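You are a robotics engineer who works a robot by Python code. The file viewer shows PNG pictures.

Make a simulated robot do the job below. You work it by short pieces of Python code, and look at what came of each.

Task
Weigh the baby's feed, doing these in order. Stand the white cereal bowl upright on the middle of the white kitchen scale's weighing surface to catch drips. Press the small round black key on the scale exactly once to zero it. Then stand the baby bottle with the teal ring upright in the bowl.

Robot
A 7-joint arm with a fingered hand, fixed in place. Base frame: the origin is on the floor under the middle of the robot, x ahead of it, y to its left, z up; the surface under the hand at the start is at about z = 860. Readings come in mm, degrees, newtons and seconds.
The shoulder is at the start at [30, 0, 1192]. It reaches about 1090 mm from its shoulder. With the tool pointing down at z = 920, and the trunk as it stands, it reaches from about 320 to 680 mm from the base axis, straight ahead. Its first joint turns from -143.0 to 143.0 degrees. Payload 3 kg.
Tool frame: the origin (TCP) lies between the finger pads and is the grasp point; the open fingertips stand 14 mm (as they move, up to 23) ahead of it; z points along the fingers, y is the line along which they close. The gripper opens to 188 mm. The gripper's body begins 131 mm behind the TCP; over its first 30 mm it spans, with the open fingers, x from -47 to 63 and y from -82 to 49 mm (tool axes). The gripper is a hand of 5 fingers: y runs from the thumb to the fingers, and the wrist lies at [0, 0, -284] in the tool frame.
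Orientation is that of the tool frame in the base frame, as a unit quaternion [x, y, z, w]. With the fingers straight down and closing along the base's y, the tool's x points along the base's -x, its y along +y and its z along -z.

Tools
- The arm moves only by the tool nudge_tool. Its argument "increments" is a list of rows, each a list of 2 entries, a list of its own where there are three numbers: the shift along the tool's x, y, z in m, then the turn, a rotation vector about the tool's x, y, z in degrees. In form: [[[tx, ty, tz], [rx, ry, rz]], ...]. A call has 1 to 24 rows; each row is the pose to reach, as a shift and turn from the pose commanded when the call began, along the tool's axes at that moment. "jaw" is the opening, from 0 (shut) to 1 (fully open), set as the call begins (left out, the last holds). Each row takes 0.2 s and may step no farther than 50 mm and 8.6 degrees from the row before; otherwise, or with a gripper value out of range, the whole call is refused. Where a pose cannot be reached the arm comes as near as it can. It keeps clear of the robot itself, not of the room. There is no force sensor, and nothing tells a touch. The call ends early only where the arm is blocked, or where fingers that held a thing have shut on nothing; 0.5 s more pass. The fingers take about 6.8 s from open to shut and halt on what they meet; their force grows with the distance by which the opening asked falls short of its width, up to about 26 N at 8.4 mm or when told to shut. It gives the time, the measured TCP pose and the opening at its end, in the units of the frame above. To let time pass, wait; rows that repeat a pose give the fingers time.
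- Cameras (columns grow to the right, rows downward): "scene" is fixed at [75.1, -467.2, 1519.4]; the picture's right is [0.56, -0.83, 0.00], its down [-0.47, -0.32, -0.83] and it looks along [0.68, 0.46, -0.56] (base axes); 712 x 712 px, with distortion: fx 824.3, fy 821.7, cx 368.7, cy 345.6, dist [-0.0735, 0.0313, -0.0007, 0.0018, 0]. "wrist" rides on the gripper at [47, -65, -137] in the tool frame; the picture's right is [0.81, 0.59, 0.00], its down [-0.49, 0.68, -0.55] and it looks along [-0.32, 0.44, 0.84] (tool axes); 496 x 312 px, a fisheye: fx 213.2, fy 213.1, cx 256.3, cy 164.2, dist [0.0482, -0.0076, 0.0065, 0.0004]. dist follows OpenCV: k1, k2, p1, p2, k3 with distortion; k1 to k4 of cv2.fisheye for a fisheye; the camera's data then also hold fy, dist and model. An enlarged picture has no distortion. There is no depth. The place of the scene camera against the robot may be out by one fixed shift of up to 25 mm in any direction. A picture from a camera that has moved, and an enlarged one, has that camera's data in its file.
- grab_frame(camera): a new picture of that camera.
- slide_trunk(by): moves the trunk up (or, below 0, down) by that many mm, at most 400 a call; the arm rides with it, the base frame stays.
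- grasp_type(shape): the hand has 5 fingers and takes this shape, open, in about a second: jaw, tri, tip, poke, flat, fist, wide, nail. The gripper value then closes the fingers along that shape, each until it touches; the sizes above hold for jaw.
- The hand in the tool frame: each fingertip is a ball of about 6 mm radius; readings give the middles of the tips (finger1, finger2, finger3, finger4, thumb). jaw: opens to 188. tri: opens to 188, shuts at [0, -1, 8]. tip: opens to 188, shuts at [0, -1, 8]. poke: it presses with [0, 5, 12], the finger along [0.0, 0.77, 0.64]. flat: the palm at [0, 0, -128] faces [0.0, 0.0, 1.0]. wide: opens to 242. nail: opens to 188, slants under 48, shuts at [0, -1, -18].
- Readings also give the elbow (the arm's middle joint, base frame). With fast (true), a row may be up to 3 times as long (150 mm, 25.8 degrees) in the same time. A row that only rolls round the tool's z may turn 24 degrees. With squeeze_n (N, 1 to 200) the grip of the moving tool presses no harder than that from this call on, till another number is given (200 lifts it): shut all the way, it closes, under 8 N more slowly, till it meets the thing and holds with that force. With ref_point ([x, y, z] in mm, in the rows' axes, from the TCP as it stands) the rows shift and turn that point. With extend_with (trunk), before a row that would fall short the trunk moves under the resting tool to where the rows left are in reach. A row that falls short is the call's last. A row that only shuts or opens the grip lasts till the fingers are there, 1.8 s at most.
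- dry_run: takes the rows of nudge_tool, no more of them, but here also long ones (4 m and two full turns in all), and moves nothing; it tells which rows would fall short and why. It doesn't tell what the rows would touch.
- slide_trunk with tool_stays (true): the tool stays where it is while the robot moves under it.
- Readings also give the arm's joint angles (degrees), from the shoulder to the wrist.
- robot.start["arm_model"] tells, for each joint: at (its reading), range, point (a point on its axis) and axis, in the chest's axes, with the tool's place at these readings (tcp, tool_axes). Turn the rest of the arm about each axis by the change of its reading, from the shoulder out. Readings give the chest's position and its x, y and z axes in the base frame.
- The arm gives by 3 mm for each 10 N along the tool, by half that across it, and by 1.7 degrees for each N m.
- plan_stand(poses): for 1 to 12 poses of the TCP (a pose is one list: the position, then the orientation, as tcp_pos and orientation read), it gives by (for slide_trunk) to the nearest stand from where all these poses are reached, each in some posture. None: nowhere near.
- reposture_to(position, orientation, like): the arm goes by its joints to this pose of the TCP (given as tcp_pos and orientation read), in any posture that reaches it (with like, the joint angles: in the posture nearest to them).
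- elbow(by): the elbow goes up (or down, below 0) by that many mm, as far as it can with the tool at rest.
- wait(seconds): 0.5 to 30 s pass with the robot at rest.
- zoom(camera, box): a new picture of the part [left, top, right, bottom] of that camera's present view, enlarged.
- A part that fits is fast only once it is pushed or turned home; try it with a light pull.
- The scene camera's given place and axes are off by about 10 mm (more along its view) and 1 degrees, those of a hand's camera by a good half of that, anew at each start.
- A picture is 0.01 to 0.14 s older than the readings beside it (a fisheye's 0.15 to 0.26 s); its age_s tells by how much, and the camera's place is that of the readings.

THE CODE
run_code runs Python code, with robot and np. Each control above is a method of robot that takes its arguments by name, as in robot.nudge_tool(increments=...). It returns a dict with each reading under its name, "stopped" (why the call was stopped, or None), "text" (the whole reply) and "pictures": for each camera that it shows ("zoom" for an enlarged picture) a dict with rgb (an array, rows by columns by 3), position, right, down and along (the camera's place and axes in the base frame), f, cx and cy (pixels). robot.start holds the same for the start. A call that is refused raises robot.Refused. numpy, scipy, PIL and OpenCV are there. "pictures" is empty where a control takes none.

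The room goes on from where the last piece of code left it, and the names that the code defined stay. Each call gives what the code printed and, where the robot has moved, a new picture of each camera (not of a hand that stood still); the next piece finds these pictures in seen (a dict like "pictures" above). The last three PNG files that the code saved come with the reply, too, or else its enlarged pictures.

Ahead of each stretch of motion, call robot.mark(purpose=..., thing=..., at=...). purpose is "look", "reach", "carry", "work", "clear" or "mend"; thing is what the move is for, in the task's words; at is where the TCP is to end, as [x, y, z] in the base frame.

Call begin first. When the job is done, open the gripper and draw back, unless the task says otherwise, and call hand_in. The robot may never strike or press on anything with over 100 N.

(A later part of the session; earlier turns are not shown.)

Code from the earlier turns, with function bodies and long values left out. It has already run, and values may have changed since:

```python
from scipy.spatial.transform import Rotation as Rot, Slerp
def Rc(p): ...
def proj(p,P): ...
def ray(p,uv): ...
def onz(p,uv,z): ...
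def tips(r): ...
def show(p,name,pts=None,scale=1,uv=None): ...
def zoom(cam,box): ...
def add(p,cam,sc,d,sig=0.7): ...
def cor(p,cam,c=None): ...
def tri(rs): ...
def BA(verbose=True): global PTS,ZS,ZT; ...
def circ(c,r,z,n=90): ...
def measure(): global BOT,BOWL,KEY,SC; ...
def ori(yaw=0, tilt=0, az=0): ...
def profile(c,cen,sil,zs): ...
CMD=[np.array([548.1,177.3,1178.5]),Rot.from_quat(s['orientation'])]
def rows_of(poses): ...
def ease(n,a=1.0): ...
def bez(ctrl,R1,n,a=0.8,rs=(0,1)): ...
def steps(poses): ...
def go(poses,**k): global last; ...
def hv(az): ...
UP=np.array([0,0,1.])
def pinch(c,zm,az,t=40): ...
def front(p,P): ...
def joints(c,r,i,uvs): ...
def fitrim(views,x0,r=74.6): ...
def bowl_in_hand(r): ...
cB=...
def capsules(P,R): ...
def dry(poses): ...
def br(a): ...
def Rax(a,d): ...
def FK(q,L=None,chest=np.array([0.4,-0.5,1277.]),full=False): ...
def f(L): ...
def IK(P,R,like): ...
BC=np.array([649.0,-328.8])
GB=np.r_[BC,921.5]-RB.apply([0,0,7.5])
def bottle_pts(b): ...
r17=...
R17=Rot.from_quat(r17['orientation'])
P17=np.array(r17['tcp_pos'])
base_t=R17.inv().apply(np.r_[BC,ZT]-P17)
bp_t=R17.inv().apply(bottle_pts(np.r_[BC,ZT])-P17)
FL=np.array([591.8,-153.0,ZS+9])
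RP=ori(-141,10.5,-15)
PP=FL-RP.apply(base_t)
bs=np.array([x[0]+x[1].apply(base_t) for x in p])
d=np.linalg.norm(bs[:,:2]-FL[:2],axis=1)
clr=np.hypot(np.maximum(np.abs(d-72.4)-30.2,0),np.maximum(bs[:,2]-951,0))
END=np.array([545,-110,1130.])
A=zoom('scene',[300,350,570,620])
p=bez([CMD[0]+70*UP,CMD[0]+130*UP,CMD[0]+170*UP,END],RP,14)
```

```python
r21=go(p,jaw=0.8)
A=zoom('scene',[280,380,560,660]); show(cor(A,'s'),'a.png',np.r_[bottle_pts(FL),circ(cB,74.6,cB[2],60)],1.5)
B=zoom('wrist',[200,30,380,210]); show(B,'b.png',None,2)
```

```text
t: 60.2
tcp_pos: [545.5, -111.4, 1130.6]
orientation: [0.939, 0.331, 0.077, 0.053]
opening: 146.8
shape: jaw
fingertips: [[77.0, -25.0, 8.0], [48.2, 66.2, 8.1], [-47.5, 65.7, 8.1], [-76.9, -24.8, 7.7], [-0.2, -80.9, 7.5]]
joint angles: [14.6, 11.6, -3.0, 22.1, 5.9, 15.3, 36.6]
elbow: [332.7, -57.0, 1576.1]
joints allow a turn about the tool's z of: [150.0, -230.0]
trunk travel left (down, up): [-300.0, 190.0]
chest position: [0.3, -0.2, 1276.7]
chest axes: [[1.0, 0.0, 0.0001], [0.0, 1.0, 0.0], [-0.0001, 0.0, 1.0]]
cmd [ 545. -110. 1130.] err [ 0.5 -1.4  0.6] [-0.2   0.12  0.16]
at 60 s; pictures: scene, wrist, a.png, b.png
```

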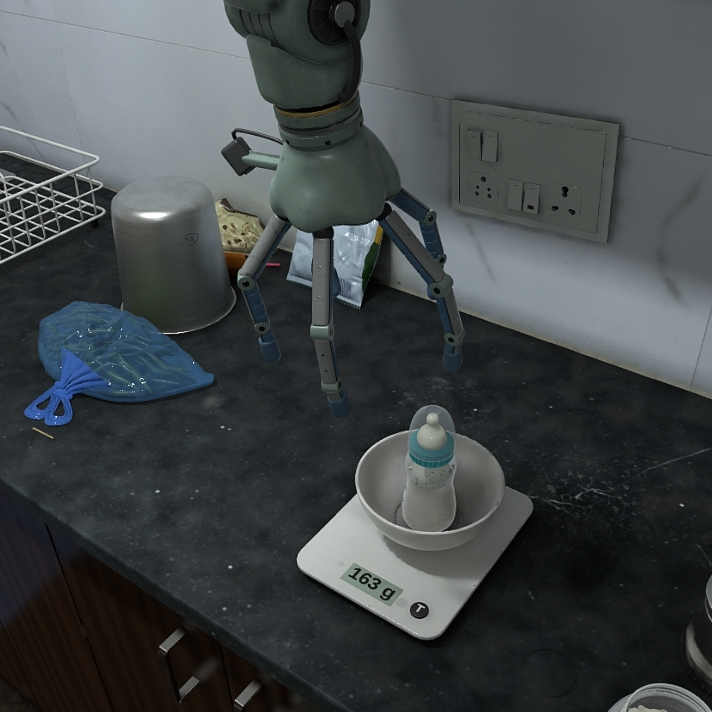

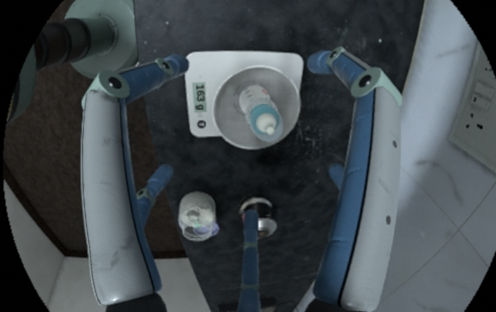

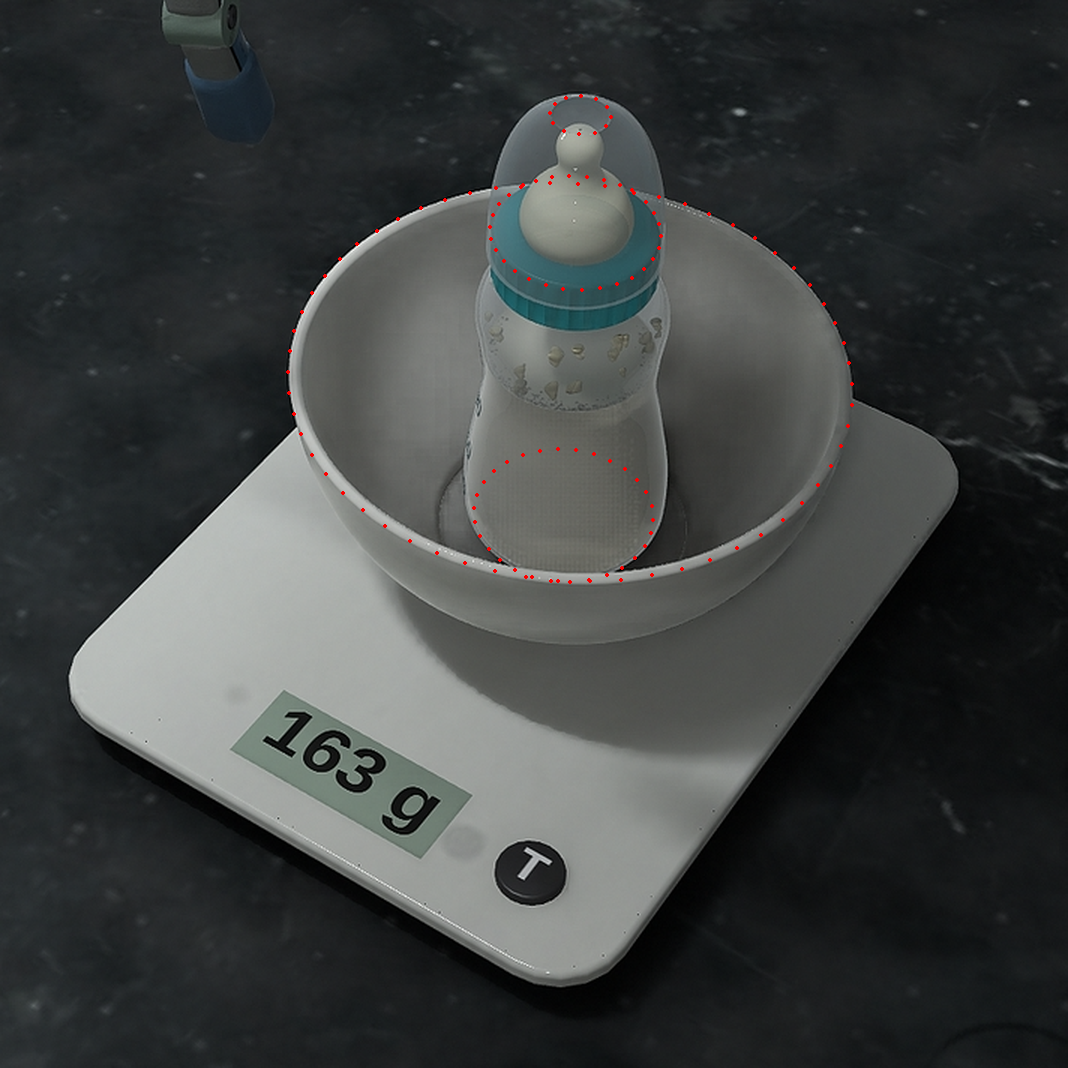

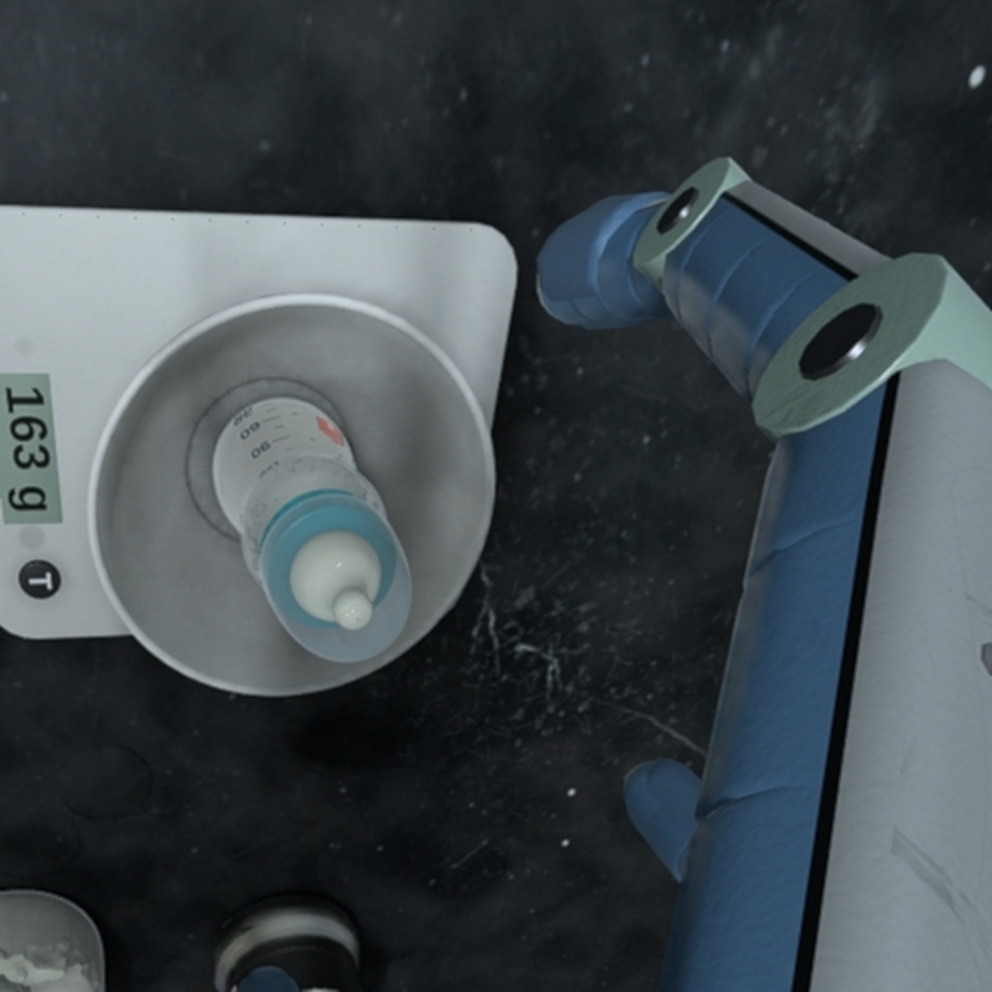

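Request:
hand_in()

```text
Handed in.
```

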